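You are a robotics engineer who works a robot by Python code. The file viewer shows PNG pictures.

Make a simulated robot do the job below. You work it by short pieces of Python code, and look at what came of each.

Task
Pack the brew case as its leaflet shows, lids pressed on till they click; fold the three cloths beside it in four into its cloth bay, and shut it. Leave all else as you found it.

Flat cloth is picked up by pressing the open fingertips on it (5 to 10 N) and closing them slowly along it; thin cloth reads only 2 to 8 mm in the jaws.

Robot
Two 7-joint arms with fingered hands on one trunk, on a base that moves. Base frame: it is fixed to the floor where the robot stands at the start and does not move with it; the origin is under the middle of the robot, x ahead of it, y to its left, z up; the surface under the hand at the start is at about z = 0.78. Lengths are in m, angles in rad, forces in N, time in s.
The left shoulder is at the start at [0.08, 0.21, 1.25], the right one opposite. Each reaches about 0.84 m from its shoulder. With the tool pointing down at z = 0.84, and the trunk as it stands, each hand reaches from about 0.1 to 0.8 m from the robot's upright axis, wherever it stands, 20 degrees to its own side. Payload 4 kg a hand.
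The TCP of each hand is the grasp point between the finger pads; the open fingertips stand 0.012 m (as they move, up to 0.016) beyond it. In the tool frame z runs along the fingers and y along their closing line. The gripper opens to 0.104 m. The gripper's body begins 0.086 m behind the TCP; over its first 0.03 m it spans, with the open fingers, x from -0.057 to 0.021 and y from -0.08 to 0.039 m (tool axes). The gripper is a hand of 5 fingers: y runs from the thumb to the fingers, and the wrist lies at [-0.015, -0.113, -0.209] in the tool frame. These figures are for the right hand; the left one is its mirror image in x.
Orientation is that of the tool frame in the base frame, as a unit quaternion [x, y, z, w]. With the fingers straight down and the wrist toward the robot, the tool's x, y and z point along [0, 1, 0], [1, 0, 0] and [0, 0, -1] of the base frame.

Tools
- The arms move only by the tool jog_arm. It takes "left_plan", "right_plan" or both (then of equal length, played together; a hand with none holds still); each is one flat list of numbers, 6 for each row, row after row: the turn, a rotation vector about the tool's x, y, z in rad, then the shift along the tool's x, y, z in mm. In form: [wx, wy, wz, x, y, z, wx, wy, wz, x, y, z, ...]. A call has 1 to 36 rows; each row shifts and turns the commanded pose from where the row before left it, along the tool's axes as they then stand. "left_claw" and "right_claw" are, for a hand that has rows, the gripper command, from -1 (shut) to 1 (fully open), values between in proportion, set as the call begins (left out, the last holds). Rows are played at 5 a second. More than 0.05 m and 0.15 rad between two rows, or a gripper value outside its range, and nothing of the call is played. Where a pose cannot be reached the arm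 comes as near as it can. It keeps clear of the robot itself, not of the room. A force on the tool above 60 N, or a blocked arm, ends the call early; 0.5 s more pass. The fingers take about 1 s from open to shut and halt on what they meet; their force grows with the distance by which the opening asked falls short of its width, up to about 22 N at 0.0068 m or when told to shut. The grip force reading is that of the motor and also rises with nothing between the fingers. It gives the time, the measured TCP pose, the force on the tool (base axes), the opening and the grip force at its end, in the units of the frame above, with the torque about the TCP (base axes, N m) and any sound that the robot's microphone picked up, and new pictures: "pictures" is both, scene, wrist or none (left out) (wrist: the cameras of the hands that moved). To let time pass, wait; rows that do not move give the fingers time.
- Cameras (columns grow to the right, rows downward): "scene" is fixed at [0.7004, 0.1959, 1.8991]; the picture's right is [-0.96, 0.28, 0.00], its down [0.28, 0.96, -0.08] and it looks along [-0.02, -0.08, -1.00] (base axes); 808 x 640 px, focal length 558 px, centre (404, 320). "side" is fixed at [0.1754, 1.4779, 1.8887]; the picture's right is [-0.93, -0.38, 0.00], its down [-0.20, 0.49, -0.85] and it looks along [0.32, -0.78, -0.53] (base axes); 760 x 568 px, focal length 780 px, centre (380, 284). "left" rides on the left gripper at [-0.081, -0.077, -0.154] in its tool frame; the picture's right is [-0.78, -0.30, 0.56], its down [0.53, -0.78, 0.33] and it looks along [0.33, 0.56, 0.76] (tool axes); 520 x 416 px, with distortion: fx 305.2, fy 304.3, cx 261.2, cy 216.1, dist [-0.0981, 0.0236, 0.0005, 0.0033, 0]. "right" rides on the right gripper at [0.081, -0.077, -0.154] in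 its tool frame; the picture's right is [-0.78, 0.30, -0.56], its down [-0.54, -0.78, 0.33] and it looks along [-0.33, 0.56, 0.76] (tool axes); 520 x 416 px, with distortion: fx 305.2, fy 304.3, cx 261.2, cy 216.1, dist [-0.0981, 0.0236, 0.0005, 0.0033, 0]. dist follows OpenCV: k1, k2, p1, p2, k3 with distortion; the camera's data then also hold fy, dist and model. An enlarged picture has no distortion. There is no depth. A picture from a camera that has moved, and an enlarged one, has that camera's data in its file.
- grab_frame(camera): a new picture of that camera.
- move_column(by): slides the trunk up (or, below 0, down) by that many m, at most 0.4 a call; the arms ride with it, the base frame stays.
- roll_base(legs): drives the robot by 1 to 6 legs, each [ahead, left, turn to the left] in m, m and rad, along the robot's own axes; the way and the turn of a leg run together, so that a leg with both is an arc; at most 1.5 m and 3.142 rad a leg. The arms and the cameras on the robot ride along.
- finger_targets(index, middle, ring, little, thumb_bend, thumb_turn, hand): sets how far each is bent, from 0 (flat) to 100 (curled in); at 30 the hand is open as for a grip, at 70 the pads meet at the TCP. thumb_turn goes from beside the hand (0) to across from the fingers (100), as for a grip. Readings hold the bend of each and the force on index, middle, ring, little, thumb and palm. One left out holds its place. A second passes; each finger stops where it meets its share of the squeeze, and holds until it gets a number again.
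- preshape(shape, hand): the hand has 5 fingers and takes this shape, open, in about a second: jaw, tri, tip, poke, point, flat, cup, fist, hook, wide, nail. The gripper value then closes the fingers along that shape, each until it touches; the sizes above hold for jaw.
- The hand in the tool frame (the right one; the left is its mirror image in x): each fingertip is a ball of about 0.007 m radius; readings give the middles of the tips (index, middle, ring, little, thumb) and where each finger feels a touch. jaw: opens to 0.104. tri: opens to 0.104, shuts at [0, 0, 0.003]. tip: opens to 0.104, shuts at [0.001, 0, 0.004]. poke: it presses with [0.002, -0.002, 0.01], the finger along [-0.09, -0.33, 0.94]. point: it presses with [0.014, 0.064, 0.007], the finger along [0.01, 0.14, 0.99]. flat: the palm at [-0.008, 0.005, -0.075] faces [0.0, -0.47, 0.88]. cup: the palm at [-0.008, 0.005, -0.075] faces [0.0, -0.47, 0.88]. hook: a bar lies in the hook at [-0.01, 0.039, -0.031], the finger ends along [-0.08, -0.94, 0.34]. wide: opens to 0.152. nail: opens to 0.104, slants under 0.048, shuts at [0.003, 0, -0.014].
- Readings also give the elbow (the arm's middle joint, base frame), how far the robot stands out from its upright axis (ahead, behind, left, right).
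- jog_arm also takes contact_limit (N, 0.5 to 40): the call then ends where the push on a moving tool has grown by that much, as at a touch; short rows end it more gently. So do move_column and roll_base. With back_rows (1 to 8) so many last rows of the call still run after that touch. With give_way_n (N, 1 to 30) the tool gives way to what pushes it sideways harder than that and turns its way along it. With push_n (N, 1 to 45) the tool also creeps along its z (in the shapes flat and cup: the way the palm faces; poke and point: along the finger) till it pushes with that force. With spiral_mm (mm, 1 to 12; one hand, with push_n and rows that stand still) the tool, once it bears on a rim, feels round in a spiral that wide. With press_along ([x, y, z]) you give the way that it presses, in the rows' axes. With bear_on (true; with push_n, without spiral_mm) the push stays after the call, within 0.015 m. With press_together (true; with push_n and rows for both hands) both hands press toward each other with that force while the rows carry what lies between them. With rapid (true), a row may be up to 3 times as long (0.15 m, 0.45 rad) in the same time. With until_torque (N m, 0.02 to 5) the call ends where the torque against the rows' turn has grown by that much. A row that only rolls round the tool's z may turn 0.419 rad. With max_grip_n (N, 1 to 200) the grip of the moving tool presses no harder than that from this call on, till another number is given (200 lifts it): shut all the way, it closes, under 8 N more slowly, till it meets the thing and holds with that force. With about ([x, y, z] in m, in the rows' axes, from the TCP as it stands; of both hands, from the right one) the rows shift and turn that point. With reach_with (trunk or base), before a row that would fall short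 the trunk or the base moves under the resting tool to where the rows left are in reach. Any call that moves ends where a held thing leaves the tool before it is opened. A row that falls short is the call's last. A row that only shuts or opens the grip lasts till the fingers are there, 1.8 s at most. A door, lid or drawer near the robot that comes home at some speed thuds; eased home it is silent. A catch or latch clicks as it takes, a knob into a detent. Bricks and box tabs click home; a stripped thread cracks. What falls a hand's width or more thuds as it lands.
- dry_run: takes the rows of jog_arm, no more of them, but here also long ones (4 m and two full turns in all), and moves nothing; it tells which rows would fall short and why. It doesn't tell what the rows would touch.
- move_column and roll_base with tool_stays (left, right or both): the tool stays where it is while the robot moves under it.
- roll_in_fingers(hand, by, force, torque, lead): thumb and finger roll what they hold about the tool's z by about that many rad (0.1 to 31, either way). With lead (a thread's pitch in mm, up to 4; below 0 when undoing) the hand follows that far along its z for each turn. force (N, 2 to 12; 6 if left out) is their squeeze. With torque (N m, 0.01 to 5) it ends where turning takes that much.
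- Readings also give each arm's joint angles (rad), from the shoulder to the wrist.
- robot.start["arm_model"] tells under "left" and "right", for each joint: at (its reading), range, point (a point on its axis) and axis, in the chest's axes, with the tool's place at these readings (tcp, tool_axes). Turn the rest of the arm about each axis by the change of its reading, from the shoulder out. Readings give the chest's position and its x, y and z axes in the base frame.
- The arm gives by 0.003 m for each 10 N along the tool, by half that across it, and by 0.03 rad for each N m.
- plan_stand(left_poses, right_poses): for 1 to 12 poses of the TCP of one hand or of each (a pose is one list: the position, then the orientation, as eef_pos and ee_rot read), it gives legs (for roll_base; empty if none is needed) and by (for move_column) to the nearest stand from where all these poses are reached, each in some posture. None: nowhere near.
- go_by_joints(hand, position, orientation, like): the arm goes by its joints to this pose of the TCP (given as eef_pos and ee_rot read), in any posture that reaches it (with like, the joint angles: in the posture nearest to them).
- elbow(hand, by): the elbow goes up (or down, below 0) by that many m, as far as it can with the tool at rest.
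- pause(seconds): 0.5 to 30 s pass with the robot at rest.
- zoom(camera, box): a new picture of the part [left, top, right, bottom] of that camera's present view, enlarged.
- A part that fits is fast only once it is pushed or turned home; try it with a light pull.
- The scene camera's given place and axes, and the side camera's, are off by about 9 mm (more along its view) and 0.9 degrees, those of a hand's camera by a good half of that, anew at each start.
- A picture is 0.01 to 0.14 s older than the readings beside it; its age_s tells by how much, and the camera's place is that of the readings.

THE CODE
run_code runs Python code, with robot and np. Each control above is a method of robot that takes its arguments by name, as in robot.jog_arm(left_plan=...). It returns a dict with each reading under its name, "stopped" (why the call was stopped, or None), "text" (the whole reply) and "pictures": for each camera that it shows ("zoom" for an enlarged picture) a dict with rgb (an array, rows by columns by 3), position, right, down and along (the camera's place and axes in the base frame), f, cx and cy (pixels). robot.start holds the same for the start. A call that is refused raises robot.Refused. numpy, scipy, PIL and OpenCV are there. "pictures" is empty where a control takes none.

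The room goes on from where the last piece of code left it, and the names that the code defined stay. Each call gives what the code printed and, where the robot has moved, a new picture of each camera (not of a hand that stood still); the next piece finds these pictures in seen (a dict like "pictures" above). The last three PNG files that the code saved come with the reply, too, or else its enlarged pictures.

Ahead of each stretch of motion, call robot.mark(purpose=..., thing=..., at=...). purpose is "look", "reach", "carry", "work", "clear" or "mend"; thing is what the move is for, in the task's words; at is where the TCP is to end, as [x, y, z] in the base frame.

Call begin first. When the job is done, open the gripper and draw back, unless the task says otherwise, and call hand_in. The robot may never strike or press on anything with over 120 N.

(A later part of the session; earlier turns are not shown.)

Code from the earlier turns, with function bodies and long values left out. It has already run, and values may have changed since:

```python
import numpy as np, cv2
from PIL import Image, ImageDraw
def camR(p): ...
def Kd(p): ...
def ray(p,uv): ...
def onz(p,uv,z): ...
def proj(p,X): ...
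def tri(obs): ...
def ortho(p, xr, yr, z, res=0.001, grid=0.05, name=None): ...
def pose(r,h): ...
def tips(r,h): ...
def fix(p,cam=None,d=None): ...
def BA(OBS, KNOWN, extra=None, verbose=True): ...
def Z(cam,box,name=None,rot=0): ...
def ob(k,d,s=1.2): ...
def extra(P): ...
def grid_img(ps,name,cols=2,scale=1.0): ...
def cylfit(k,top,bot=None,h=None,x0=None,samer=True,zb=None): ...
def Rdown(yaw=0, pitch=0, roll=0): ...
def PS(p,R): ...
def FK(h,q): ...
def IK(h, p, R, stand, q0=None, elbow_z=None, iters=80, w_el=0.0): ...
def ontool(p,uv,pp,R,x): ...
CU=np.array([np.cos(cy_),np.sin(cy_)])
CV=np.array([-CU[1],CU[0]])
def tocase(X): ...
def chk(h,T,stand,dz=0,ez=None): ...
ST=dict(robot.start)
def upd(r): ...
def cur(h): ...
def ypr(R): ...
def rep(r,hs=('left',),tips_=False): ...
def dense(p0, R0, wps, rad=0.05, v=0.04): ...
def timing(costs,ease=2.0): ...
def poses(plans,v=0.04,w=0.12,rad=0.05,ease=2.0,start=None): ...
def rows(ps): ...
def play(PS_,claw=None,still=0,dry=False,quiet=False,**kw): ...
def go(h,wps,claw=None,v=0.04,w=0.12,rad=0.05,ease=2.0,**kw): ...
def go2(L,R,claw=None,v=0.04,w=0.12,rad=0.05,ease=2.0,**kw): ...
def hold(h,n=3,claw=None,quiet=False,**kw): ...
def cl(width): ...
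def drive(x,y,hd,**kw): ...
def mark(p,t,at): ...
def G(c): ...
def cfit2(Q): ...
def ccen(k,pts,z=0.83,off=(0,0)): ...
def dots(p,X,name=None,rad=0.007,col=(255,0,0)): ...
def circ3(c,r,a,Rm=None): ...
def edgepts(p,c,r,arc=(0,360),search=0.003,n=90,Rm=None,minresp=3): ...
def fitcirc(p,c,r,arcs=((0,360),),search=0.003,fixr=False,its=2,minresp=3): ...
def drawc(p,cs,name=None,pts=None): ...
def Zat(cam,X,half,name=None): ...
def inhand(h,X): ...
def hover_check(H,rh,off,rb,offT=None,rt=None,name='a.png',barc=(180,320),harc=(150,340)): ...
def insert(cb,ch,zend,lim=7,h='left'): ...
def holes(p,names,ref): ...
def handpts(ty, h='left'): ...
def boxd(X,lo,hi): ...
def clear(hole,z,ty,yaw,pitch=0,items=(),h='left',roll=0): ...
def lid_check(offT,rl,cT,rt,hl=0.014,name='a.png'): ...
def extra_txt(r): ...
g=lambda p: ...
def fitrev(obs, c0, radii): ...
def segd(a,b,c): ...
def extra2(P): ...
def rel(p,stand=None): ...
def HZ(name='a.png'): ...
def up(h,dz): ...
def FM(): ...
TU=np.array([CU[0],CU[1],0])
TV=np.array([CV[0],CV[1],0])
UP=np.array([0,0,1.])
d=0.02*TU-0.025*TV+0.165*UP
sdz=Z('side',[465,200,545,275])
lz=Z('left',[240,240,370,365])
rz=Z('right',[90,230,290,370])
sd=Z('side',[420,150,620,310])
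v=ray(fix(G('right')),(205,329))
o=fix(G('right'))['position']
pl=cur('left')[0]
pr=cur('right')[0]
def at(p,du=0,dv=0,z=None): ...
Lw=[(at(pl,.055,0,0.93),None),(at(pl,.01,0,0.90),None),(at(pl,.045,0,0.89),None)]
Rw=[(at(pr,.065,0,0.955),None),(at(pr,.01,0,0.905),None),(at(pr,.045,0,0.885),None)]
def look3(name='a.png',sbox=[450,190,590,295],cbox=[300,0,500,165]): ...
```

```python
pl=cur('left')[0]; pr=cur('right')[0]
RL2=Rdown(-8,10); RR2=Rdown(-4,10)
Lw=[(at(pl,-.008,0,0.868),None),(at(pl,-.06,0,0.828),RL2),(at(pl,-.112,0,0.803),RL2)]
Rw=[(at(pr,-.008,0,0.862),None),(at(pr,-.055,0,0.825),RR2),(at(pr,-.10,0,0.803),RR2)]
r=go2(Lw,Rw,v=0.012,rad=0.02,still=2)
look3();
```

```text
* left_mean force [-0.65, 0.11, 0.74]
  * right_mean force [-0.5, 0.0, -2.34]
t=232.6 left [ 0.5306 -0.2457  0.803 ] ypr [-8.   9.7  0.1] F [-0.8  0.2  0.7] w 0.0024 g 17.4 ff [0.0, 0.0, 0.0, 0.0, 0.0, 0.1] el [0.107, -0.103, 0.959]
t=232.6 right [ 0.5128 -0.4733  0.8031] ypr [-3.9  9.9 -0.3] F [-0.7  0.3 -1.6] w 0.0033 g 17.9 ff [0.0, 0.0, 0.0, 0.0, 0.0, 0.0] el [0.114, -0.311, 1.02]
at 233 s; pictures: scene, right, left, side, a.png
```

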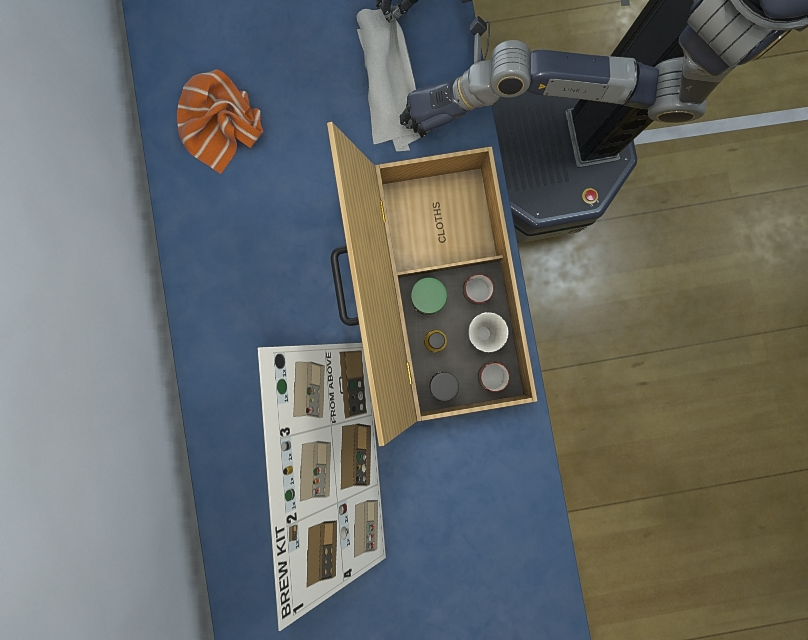

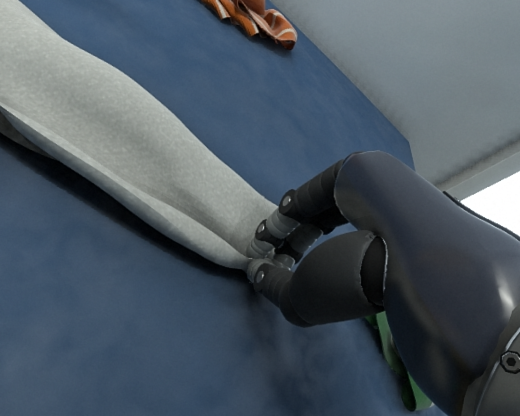

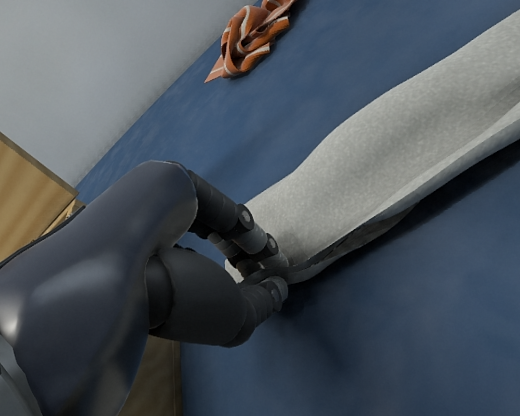

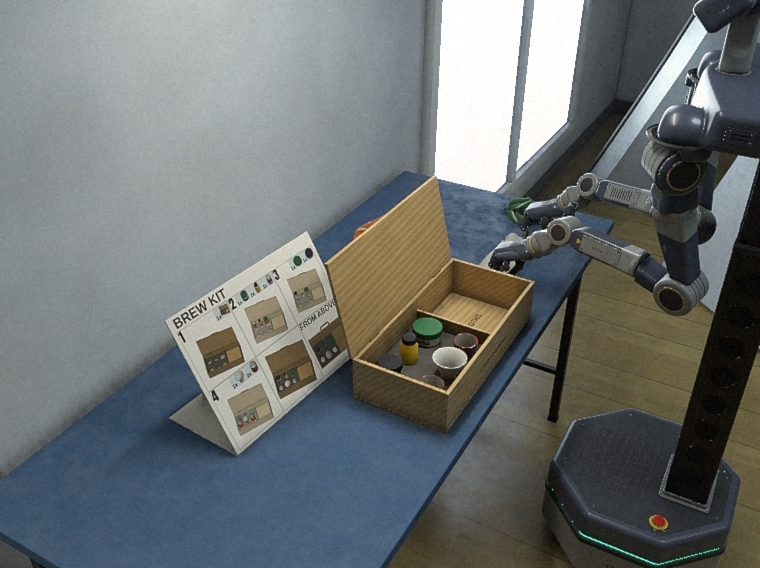

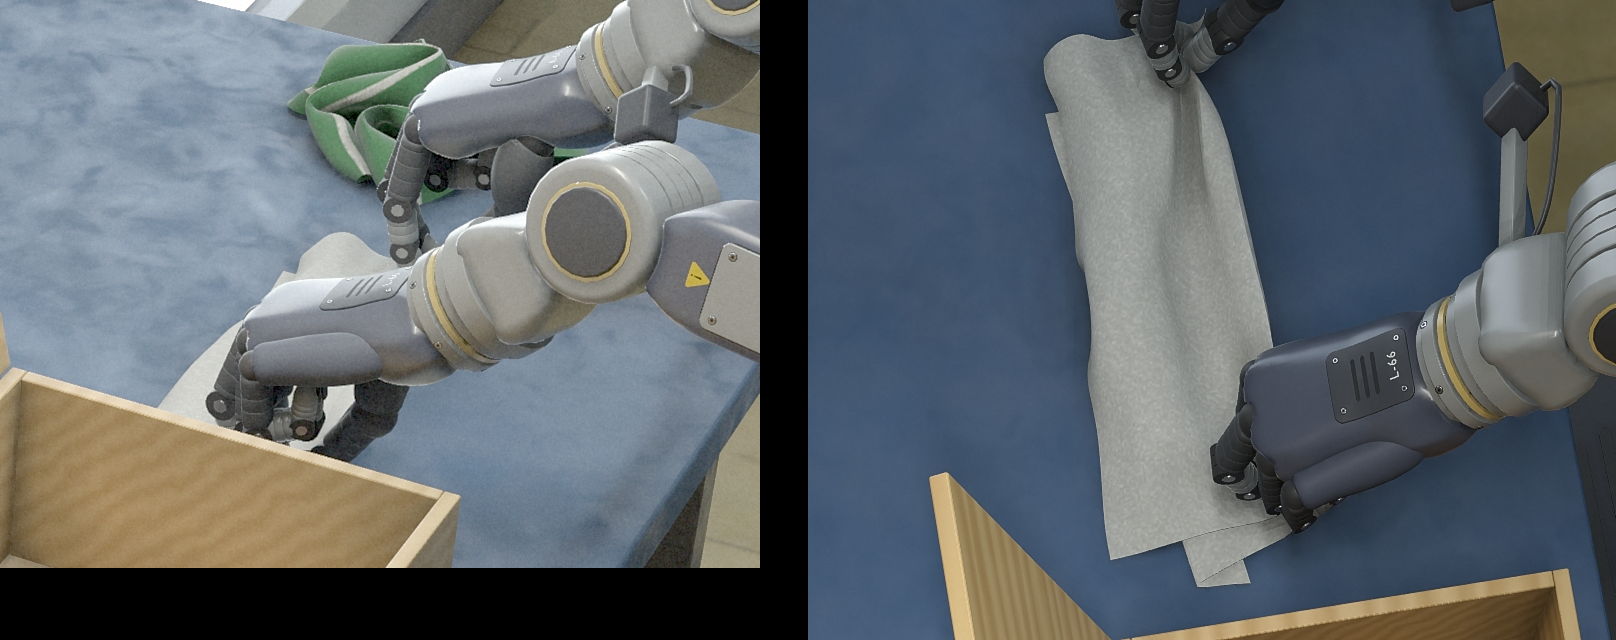

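```python
pl=cur('left')[0]; pr=cur('right')[0]
r=go2([(at(pl,-.06,0,0.803),None)],[(at(pr,-.06,0,0.803),None)],v=0.012,still=2)
look3();
```

```text
* left_mean force [2.08, -1.09, -0.01]
  * right_mean force [0.47, 0.28, -1.57]
t=234.7 left [ 0.4709 -0.238   0.8032] ypr [-8.   9.7  0.1] F [ 2.5 -1.5  0.5] w 0.0024 g 18.1 ff [0.0, 0.0, 0.1, 0.0, 0.0, 0.1] el [0.034, -0.134, 0.99]
t=234.7 right [ 0.4534 -0.4655  0.8026] ypr [-3.9  9.9 -0.3] F [ 0.3  0.3 -1.9] w 0.0033 g 18.5 ff [0.0, 0.0, 0.0, 0.1, 0.1, 0.0] el [0.098, -0.266, 1.069]
at 235 s; pictures: scene, right, left, side, a.png
```

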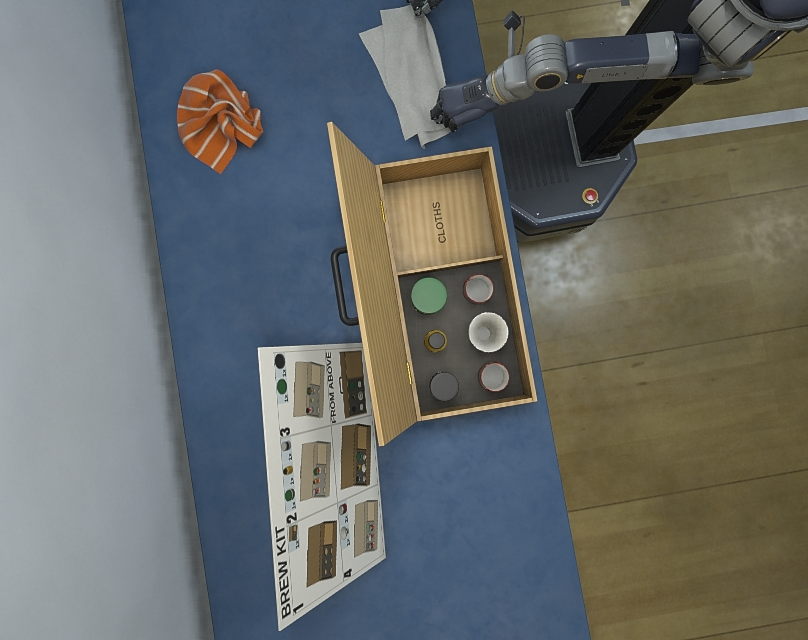

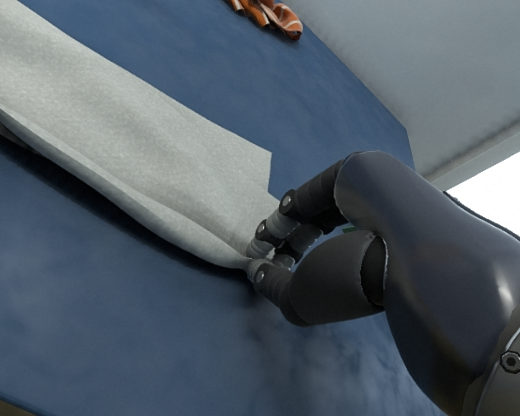

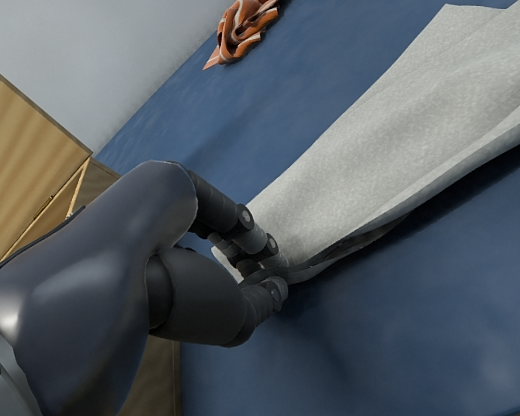

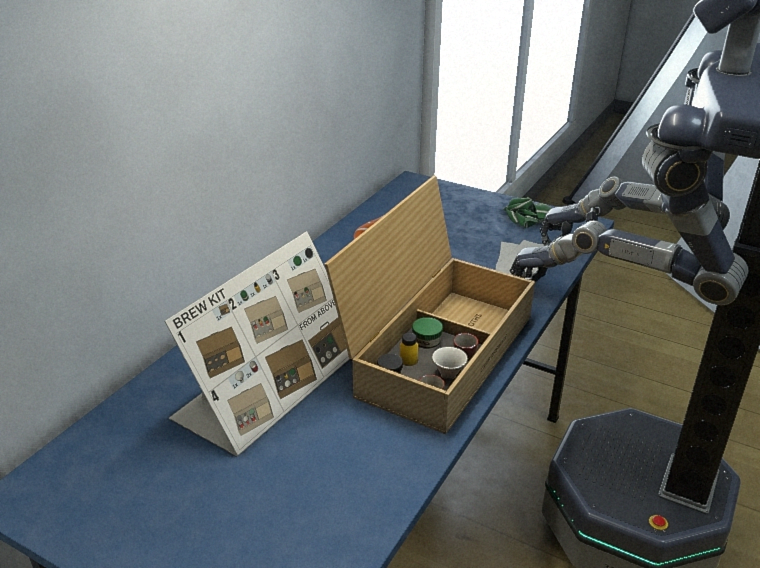

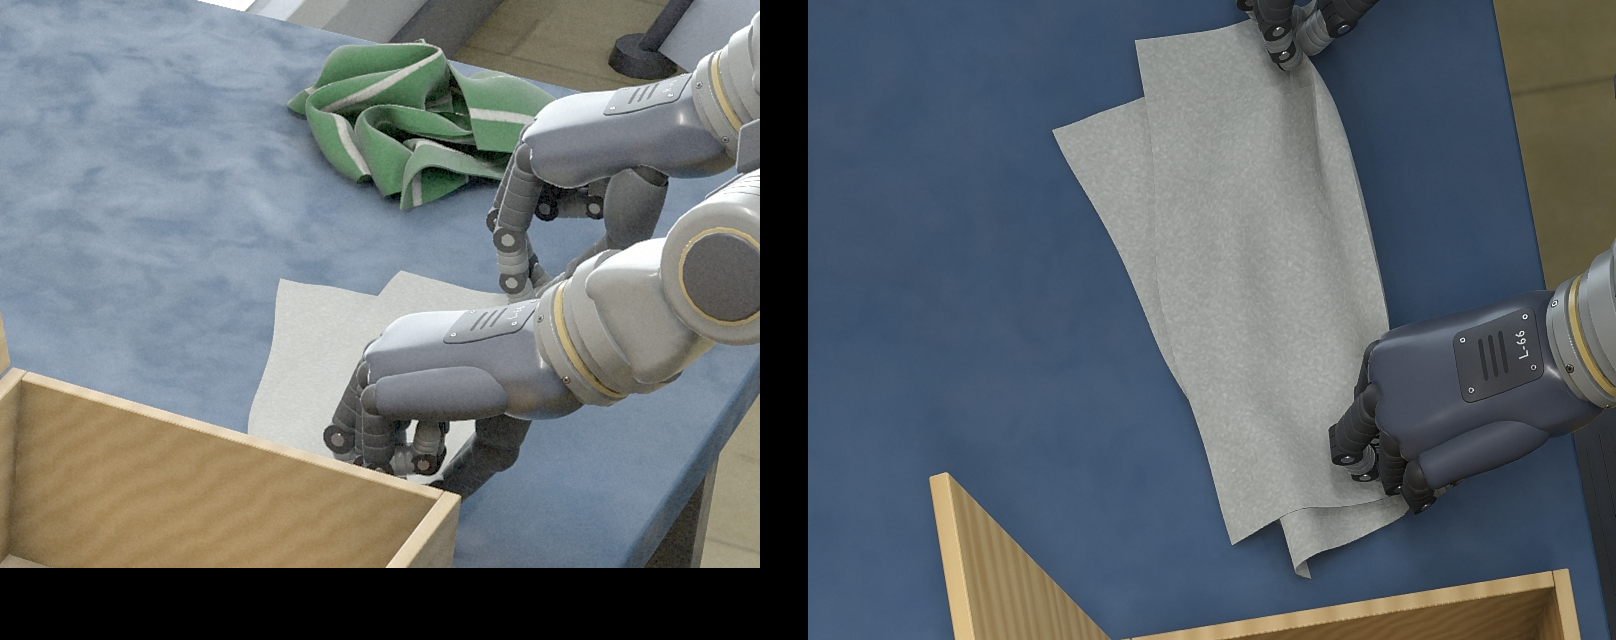

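```python
mark('mend','white cloth',[0.52,-0.47,0.85])
r=hold(['left','right'],1,claw=cl(0.04),max_grip_n=200,quiet=True)
pl=cur('left')[0]; pr=cur('right')[0]
r=go2([(at(pl,0,0,0.835),None),(at(pl,.03,0,0.86),Rdown(-8,0))],[(at(pr,0,0,0.835),None),(at(pr,.03,0,0.86),Rdown(-4,0))],v=0.02,rad=0.02)
a,b=look3()
def maps(xr,yr,z=0.7825,name='m.png',res=0.0006,cams=('scene','left','right')):
    ims=[]
    for c in cams:
        p=G(c); u=proj(fix(p),np.array([[x,y,z] for x in xr for y in yr])); H,W=p['rgb'].shape[:2]
        box=[max(0,u[:,0].min()),max(0,u[:,1].min()),min(W,u[:,0].max()),min(H,u[:,1].max())]
        if box[2]-box[0]<20 or box[3]-box[1]<20: continue
        zz=Z(c,box); ortho(fix(zz),xr,yr,z,res,0.05,'tmp_o.png'); ims.append(np.array(Image.open('tmp_o.png')))
    import os; os.remove('tmp_o.png')
    grid_img(ims,name,cols=len(ims))
maps((0.40,0.68),(-0.54,-0.16),cams=('scene','right'))
```

```text
t=238.5 left [ 0.5009 -0.2414  0.86  ] ypr [-8.   0.2 -0.2] F [-1.   1.6 -1.1] w 0.0411 g 0.1 ff [0.0, 0.1, 0.0, 0.1, 0.1, 0.1] el [0.14, -0.088, 0.951]
t=238.5 right [ 0.4837 -0.4694  0.8598] ypr [-4.1  0.1  0.1] F [-0.3  0.4 -2.2] w 0.0398 g 0.1 ff [0.0, 0.0, 0.1, 0.0, 0.0, 0.1] el [0.187, -0.24, 1.115]
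at 239 s; pictures: scene, right, left, side, a.png, m.png
```

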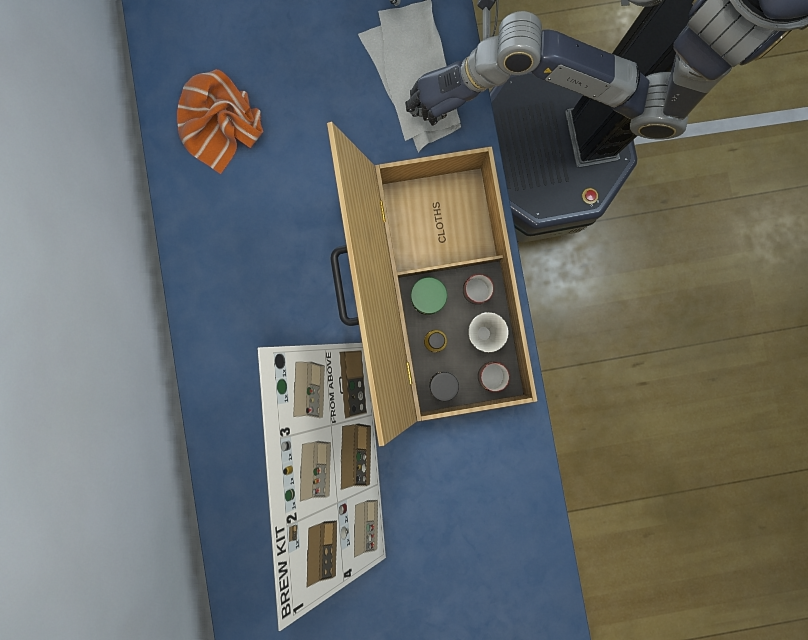

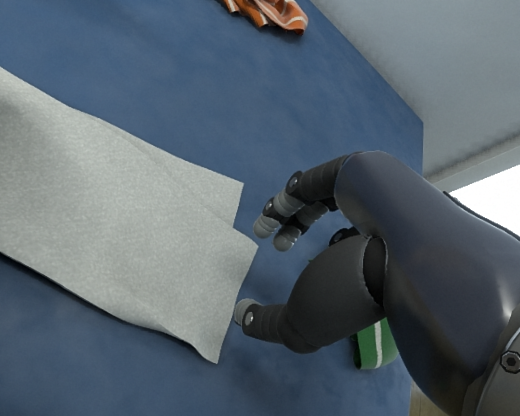

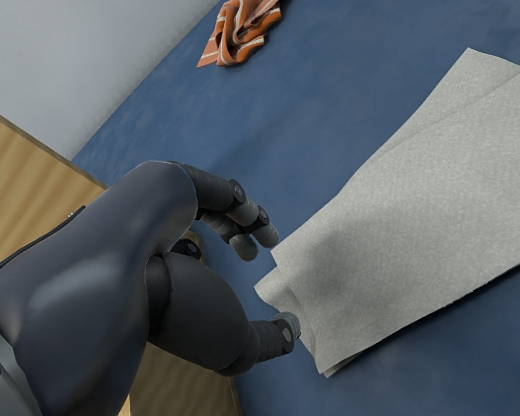

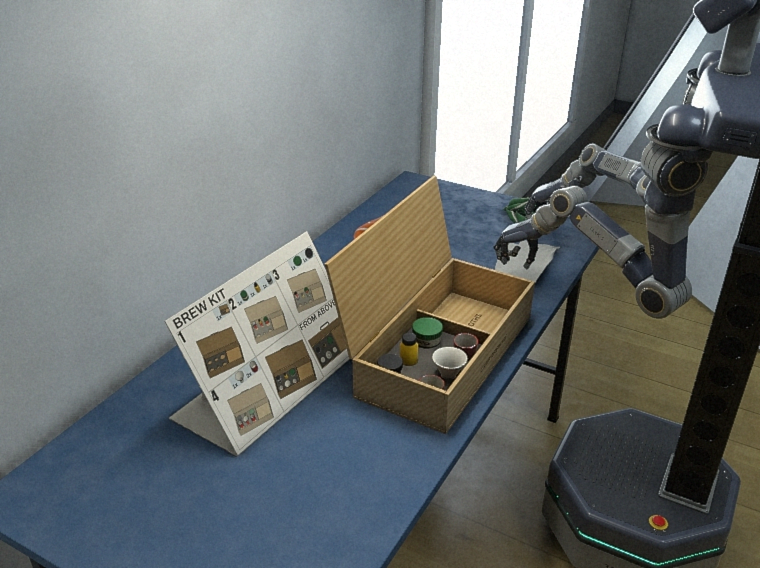

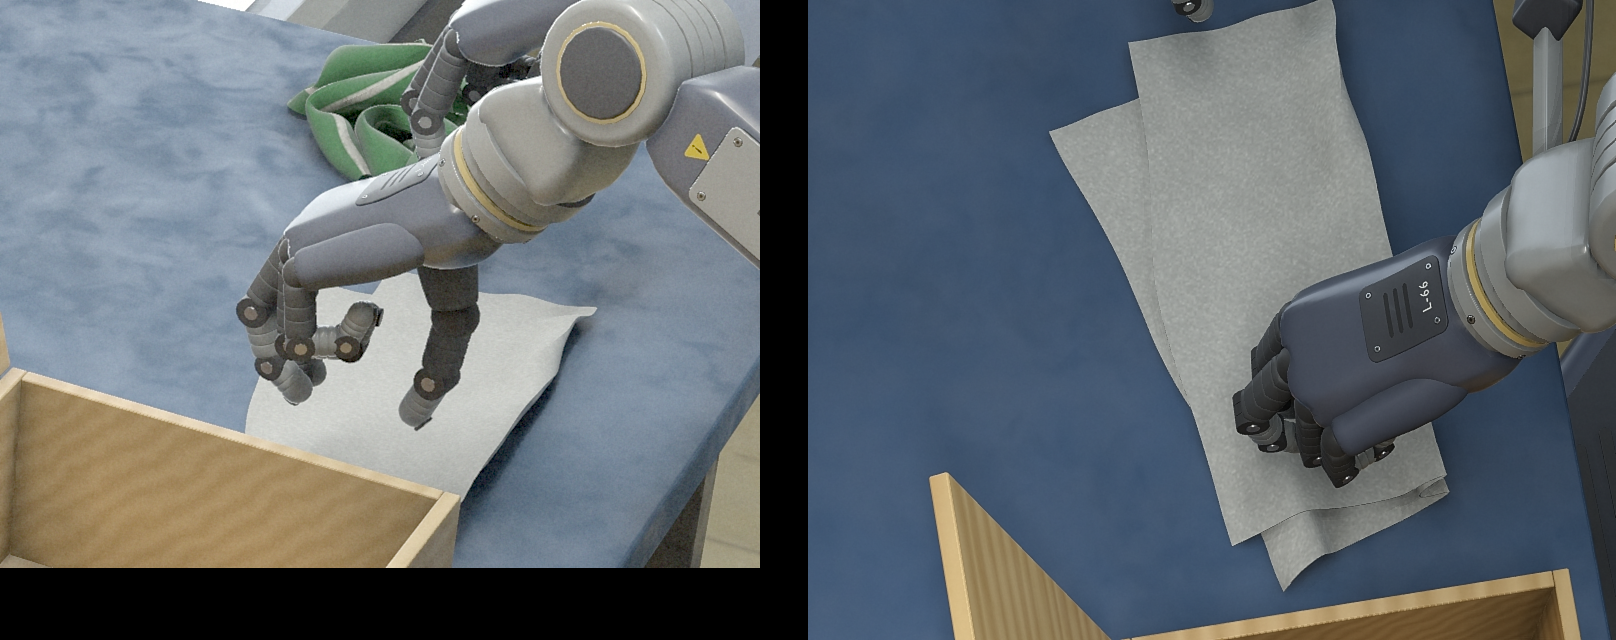

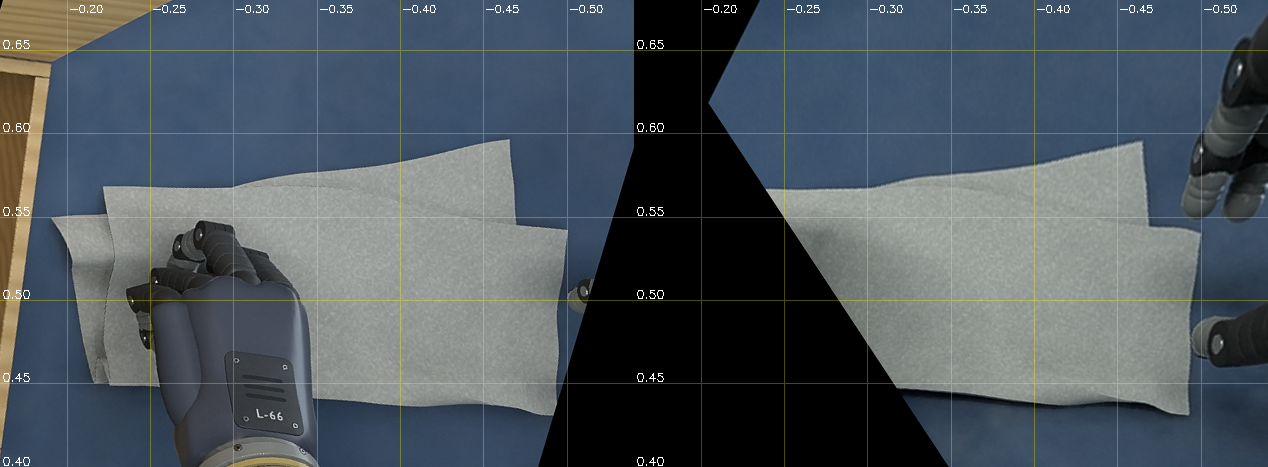

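```python
def pinch(T,op=0.038,push=8,grip=18,mid=True):
    # T: hand -> (xy, Rot, z of the surface)
    hs=list(T)
    pl={h:[([*T[h][0],T[h][2]+0.045],T[h][1],0.035),([*T[h][0],T[h][2]+0.014],T[h][1],0.015)] for h in hs}
    r=play(poses(pl,rad=0.015,ease=1.5),claw={h:cl(op) for h in hs},quiet=True,max_grip_n=200)
    r=hold(hs,6,push_n=push,quiet=True); rep(r,hs)
    if mid: r=hold(hs,3,claw=cl(op*0.45),push_n=push,quiet=True)
    return r
def shut(hs,push=7,grip=18):
    r=hold(hs,5,claw=-1,push_n=push,max_grip_n=grip); return r
mark('mend','white cloth',[0.509,-0.483,0.793])
pinch(dict(left=([0.534,-0.2385],Rdown(-3,0.0),0.782),right=([0.509,-0.482],Rdown(-2,0.4),0.782)))
HZ();
```

```text
* left_mean force [-0.87, -0.5, 6.02]
  * right_mean force [-0.64, 0.4, 6.27]
t=242.1 left [ 0.5337 -0.2386  0.7925] ypr [-3.  -0.2 -0.2] F [-2.1  0.3  8.5] w 0.0383 g 0.1 ff [0.0, 0.0, 0.0, 0.0, 0.1, 0.0] el [0.162, -0.076, 0.95]
t=242.1 right [ 0.5085 -0.4822  0.7925] ypr [-2.3  0.2  0. ] F [-0.9 -0.1  6.5] w 0.0396 g 0.2 ff [0.0, 0.0, 0.0, 0.0, 0.0, 0.1] el [0.206, -0.27, 1.075]
at 243 s; pictures: scene, right, left, side, a.png
```

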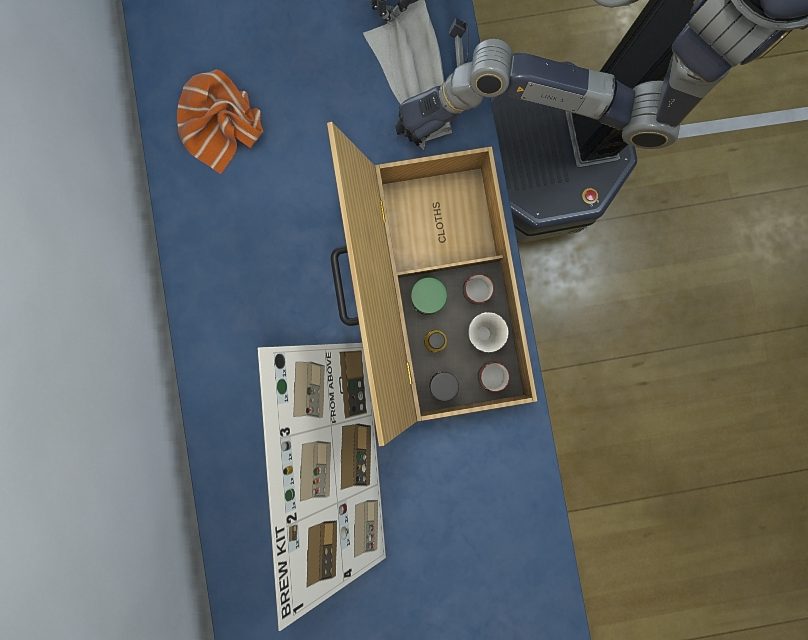

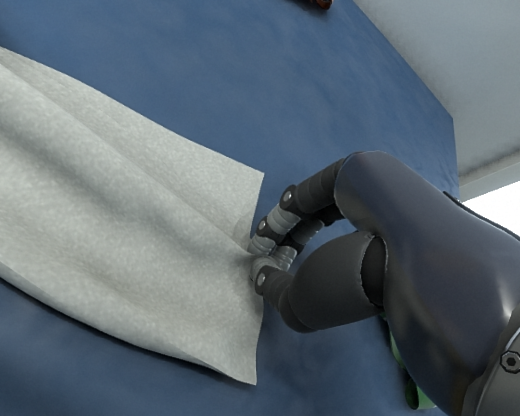

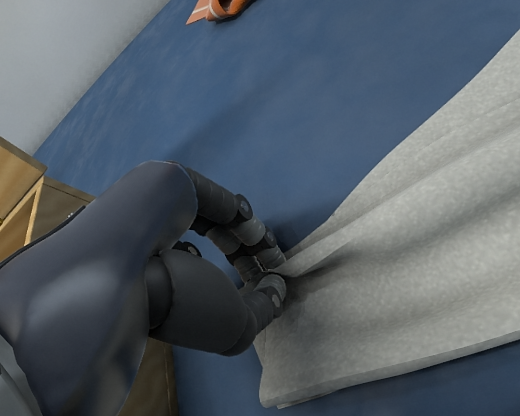

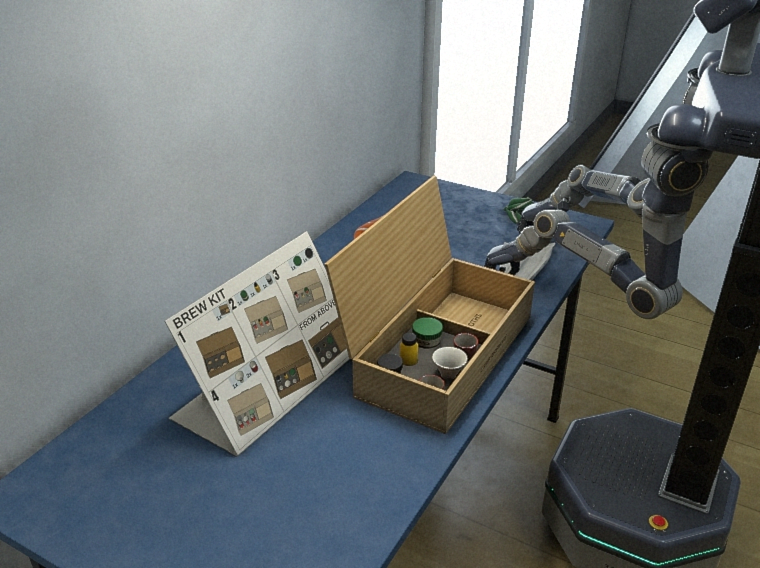

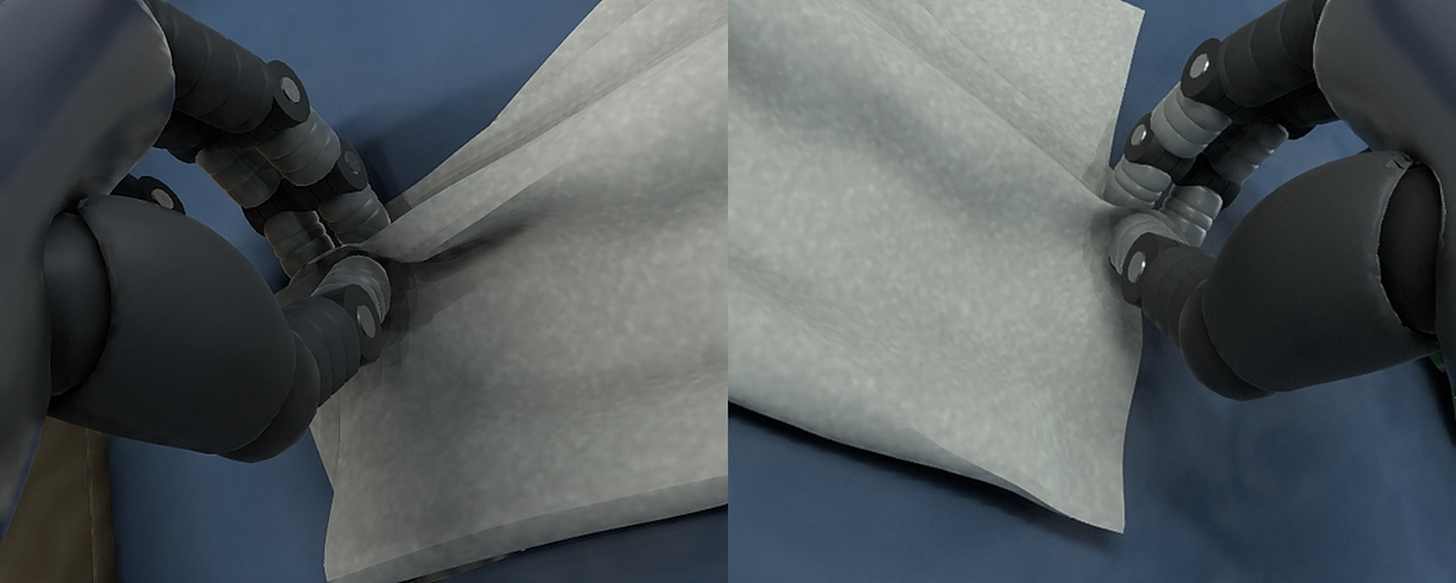

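```python
print(ST['left_grip_width'],ST['right_grip_width'],ST['left_grip_force'],ST['right_grip_force'])
r=hold(['left','right'],3,claw=-1,push_n=6,max_grip_n=18)
pl=cur('left')[0]; pr=cur('right')[0]
r=go2([(at(pl,0,-.004,0.875),None)],[(at(pr,0,-.004,0.875),None)],v=0.02)
look3('b.png'); HZ();
```

```text
0.0172 0.013 9.8 6.5
  * left_mean force [-1.81, 0.62, 4.93]
  * right_mean force [-0.02, 1.92, 5.87]
t=245.5 left [ 0.5343 -0.2386  0.7915] ypr [-3.   0.3 -0.3] F [0.4 1.2 5.1] w 0.0044 g 18.2 ff [0.0, 0.0, 0.0, 0.0, 0.1, 0.0] el [0.159, -0.077, 0.95]
t=245.5 right [ 0.5097 -0.4819  0.791 ] ypr [-2.3  0.9  0.1] F [0.4 0.7 7.6] w 0.0053 g 17.8 ff [0.0, 0.1, 0.0, 0.0, 0.1, 0.1] el [0.203, -0.271, 1.073]
t=247.9 left [ 0.5329 -0.2429  0.8705] ypr [-3.  -0.1 -0.1] F [-1.9  0.2 -1.2] w 0.0 g 18.1 ff [0.0, 0.1, 0.0, 0.1, 0.0, 0.0] el [0.204, -0.057, 0.951]
t=247.9 right [ 0.5086 -0.4862  0.8706] ypr [-2.3  0.5  0. ] F [-0.1 -0.3 -2.6] w 0.0044 g 17.7 ff [0.0, 0.1, 0.0, 0.0, 0.1, 0.0] el [0.217, -0.254, 1.105]
   off target left [-0.9 -0.3 -4.5]
   off target right [-0.6 -0.3 -4.4]
at 248 s; pictures: scene, right, left, side, b.png, a.png
```

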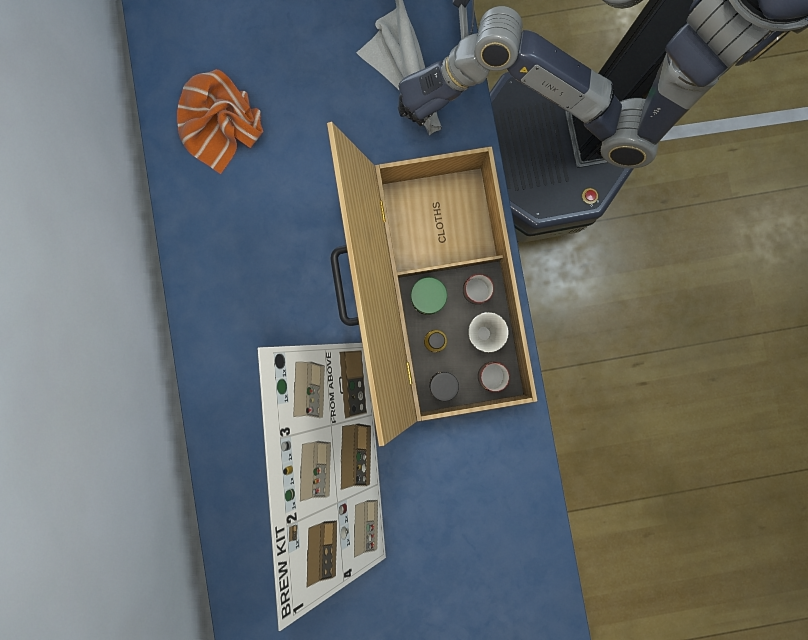

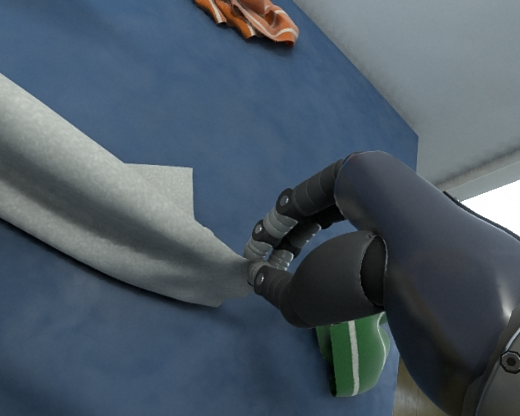

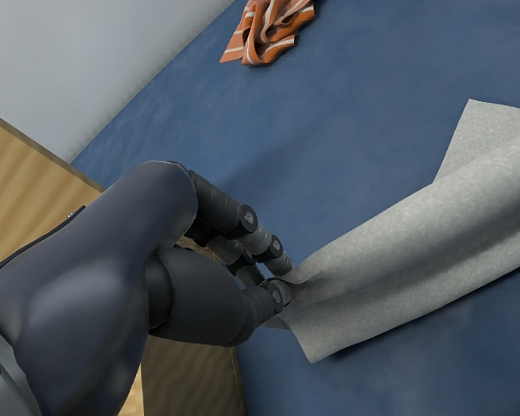

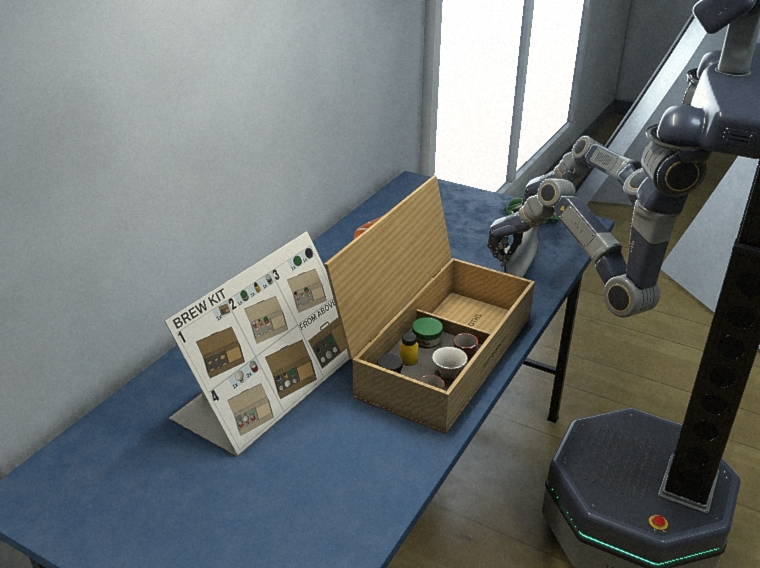

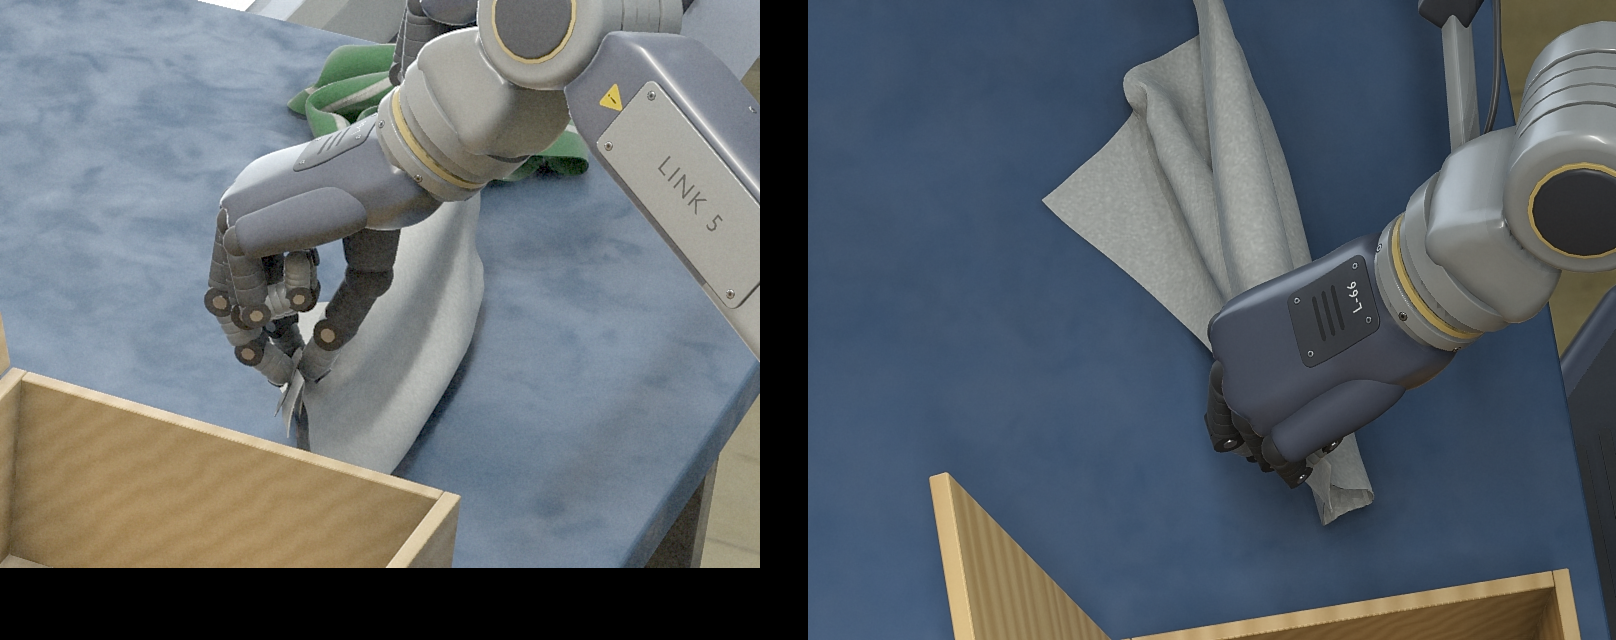

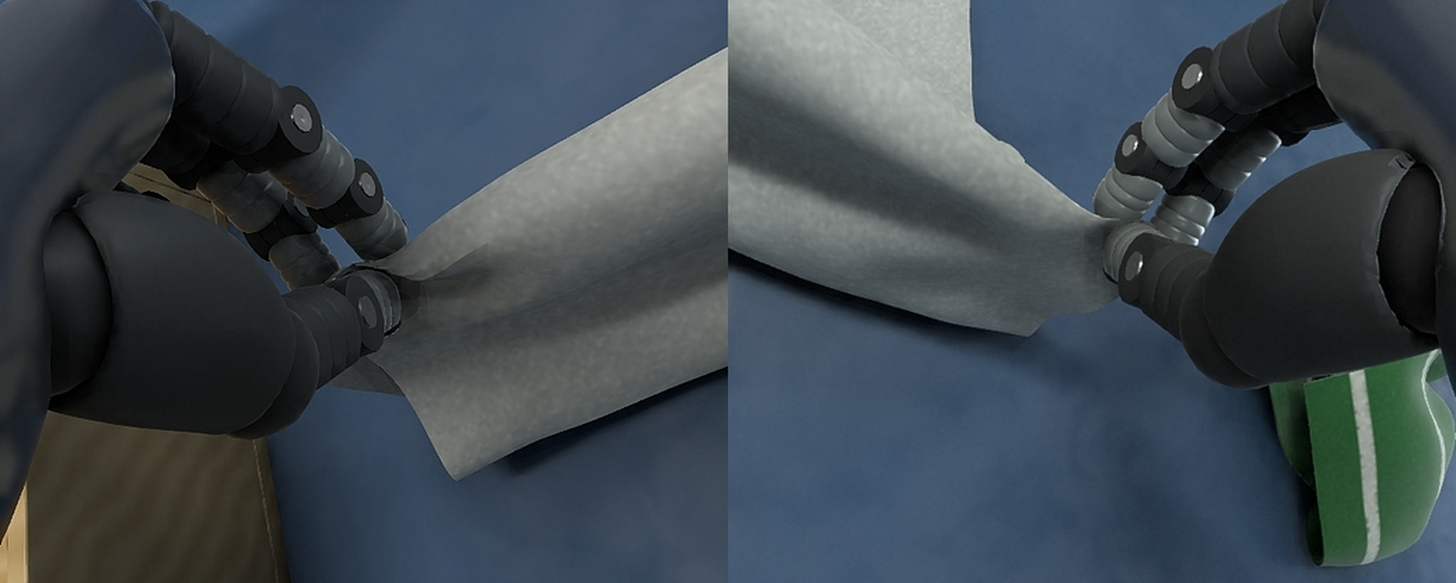

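```python
pl=cur('left')[0]; pr=cur('right')[0]
r=go('left',[(at(pl,-.02,0,0.82),None)],v=0.025,quiet=True)
r=hold('left',1,claw=cl(0.038),max_grip_n=200,quiet=True)
pl=cur('left')[0]
r=go2([(at(pl,0,0,0.87),None),([0.55,-0.33,0.90],Rdown(-45,0))],[(at(pr,-.005,-.005,0.872),None),([0.47,-0.53,0.875],Rdown(-15,0))],v=0.03,rad=0.03)
maps((0.38,0.68),(-0.56,-0.20))
```

```text
t=254.4 left [ 0.5501 -0.3303  0.8999] ypr [-45.   -0.3   0.2] F [-1.6  2.4 -0.5] w 0.0398 g 0.1 ff [0.1, 0.0, 0.0, 0.1, 0.0, 0.0] el [0.305, -0.031, 0.983]
t=254.4 right [ 0.4705 -0.53    0.8753] ypr [-14.5  -0.2  -0. ] F [ 0.2  0.4 -2.3] w 0.0024 g 17.7 ff [0.1, 0.0, 0.0, 0.1, 0.1, 0.1] el [0.217, -0.25, 1.111]
at 254 s; pictures: scene, right, left, side, m.png
```

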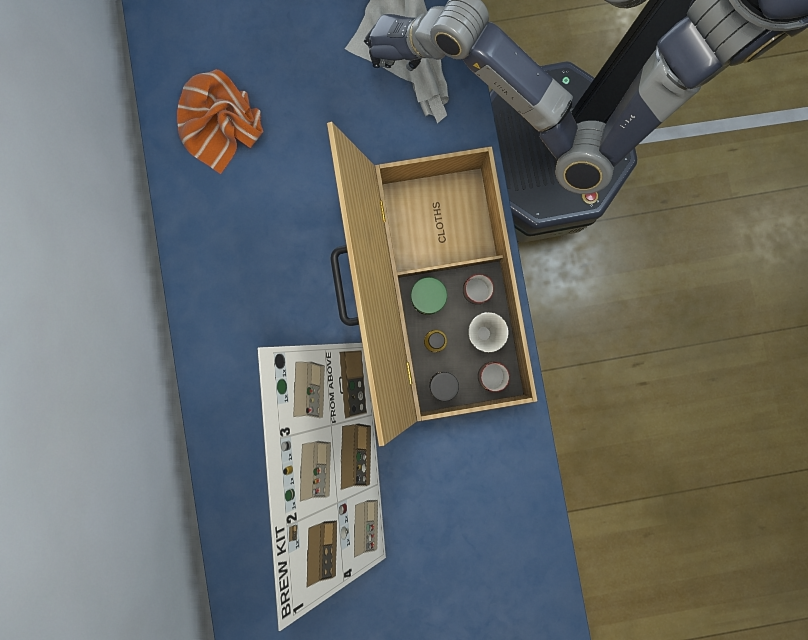

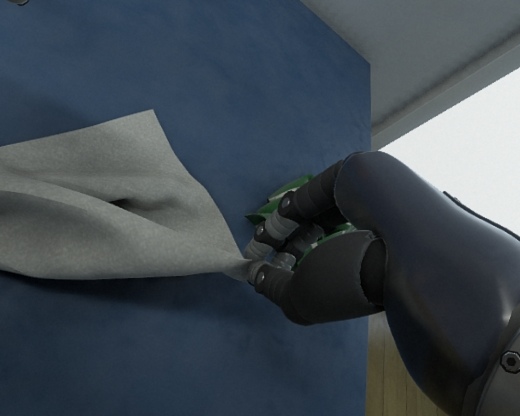

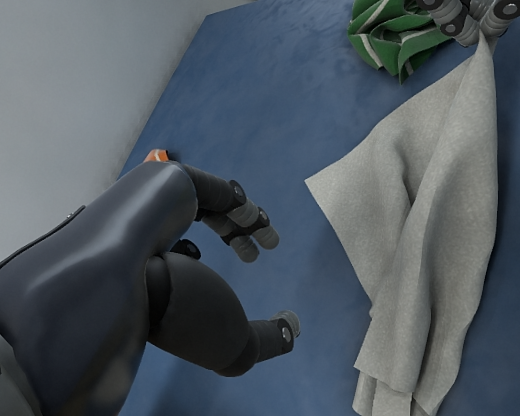

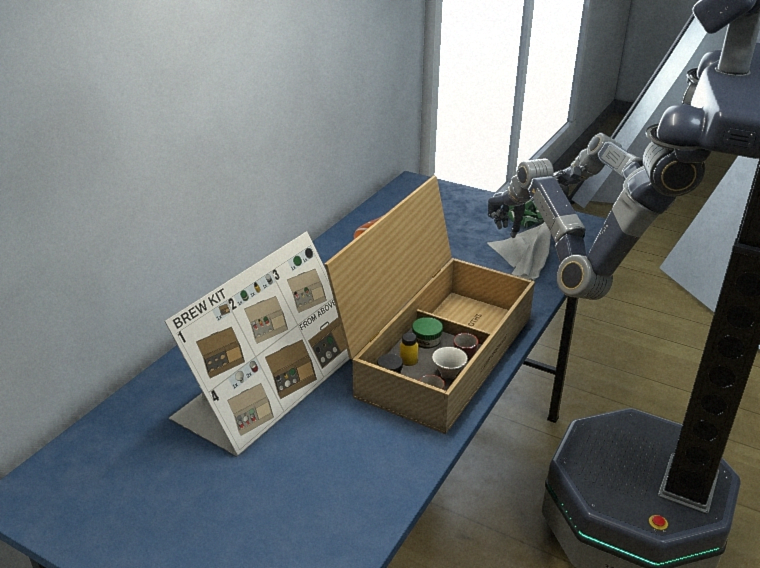

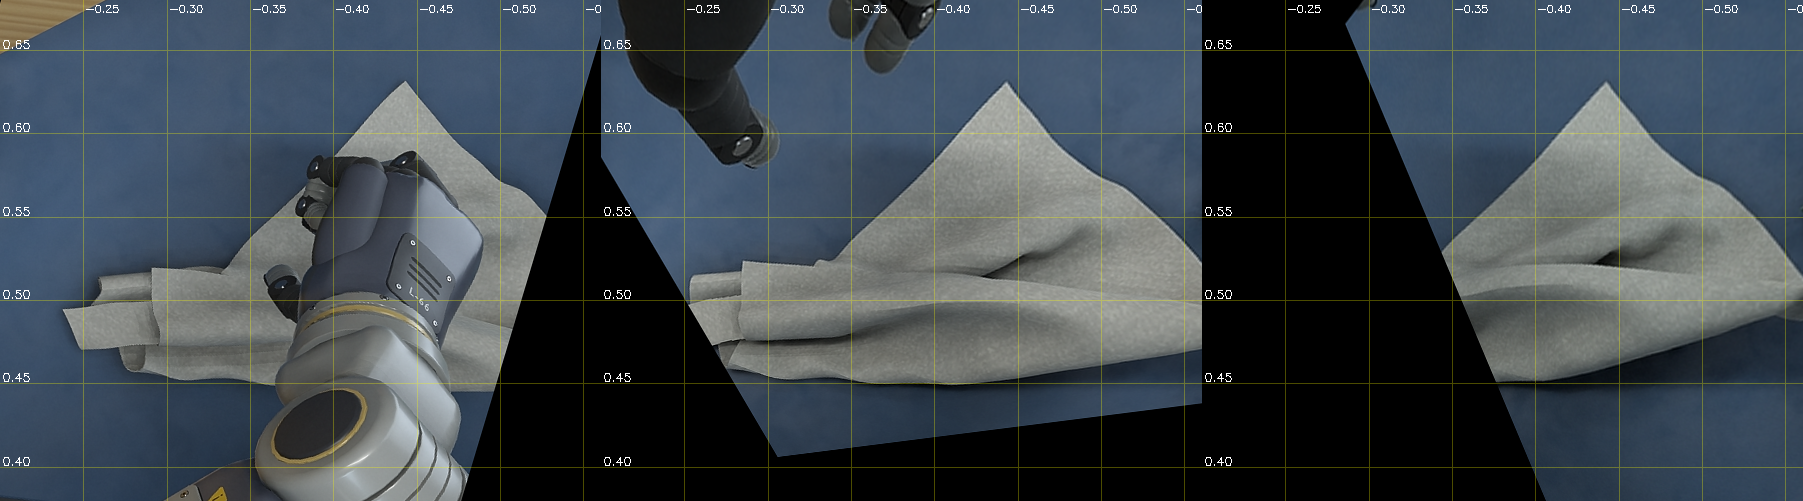

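```python
mark('mend','white cloth',[0.5945,-0.431,0.793])
go('left',[([0.5945,-0.431,0.826],Rdown(-44)),([0.5945,-0.431,0.795],Rdown(-44))],dry=True)
pinch(dict(left=([0.5945,-0.431],Rdown(-44,0.0),0.781)))
r=hold('left',3,claw=-1,push_n=6,max_grip_n=18)
HZ();
```

```text
dry 6 rows: every row is in reach
  * left_mean force [-1.29, -0.01, 5.76]
  * right_mean force [-0.79, 0.73, -2.45]
t=257.9 left [ 0.596  -0.4324  0.7912] ypr [-44.    0.6   0.1] F [-1.6 -1.1  5.8] w 0.0284 g 1.1 ff [0.1, 0.0, 0.0, 0.0, 0.2, 0.0] el [0.354, -0.092, 1.006]
  * left_mean force [0.62, 0.02, 6.78]
  * right_mean force [-0.02, -1.32, -2.14]
t=260.9 left [ 0.5963 -0.4322  0.7906] ypr [-43.8   0.7   0.1] F [0.  0.1 6.5] w 0.0026 g 17.6 ff [0.1, 0.0, 0.0, 0.0, 0.1, 0.0] el [0.354, -0.092, 1.006]
at 261 s; pictures: scene, left, side, a.png
```

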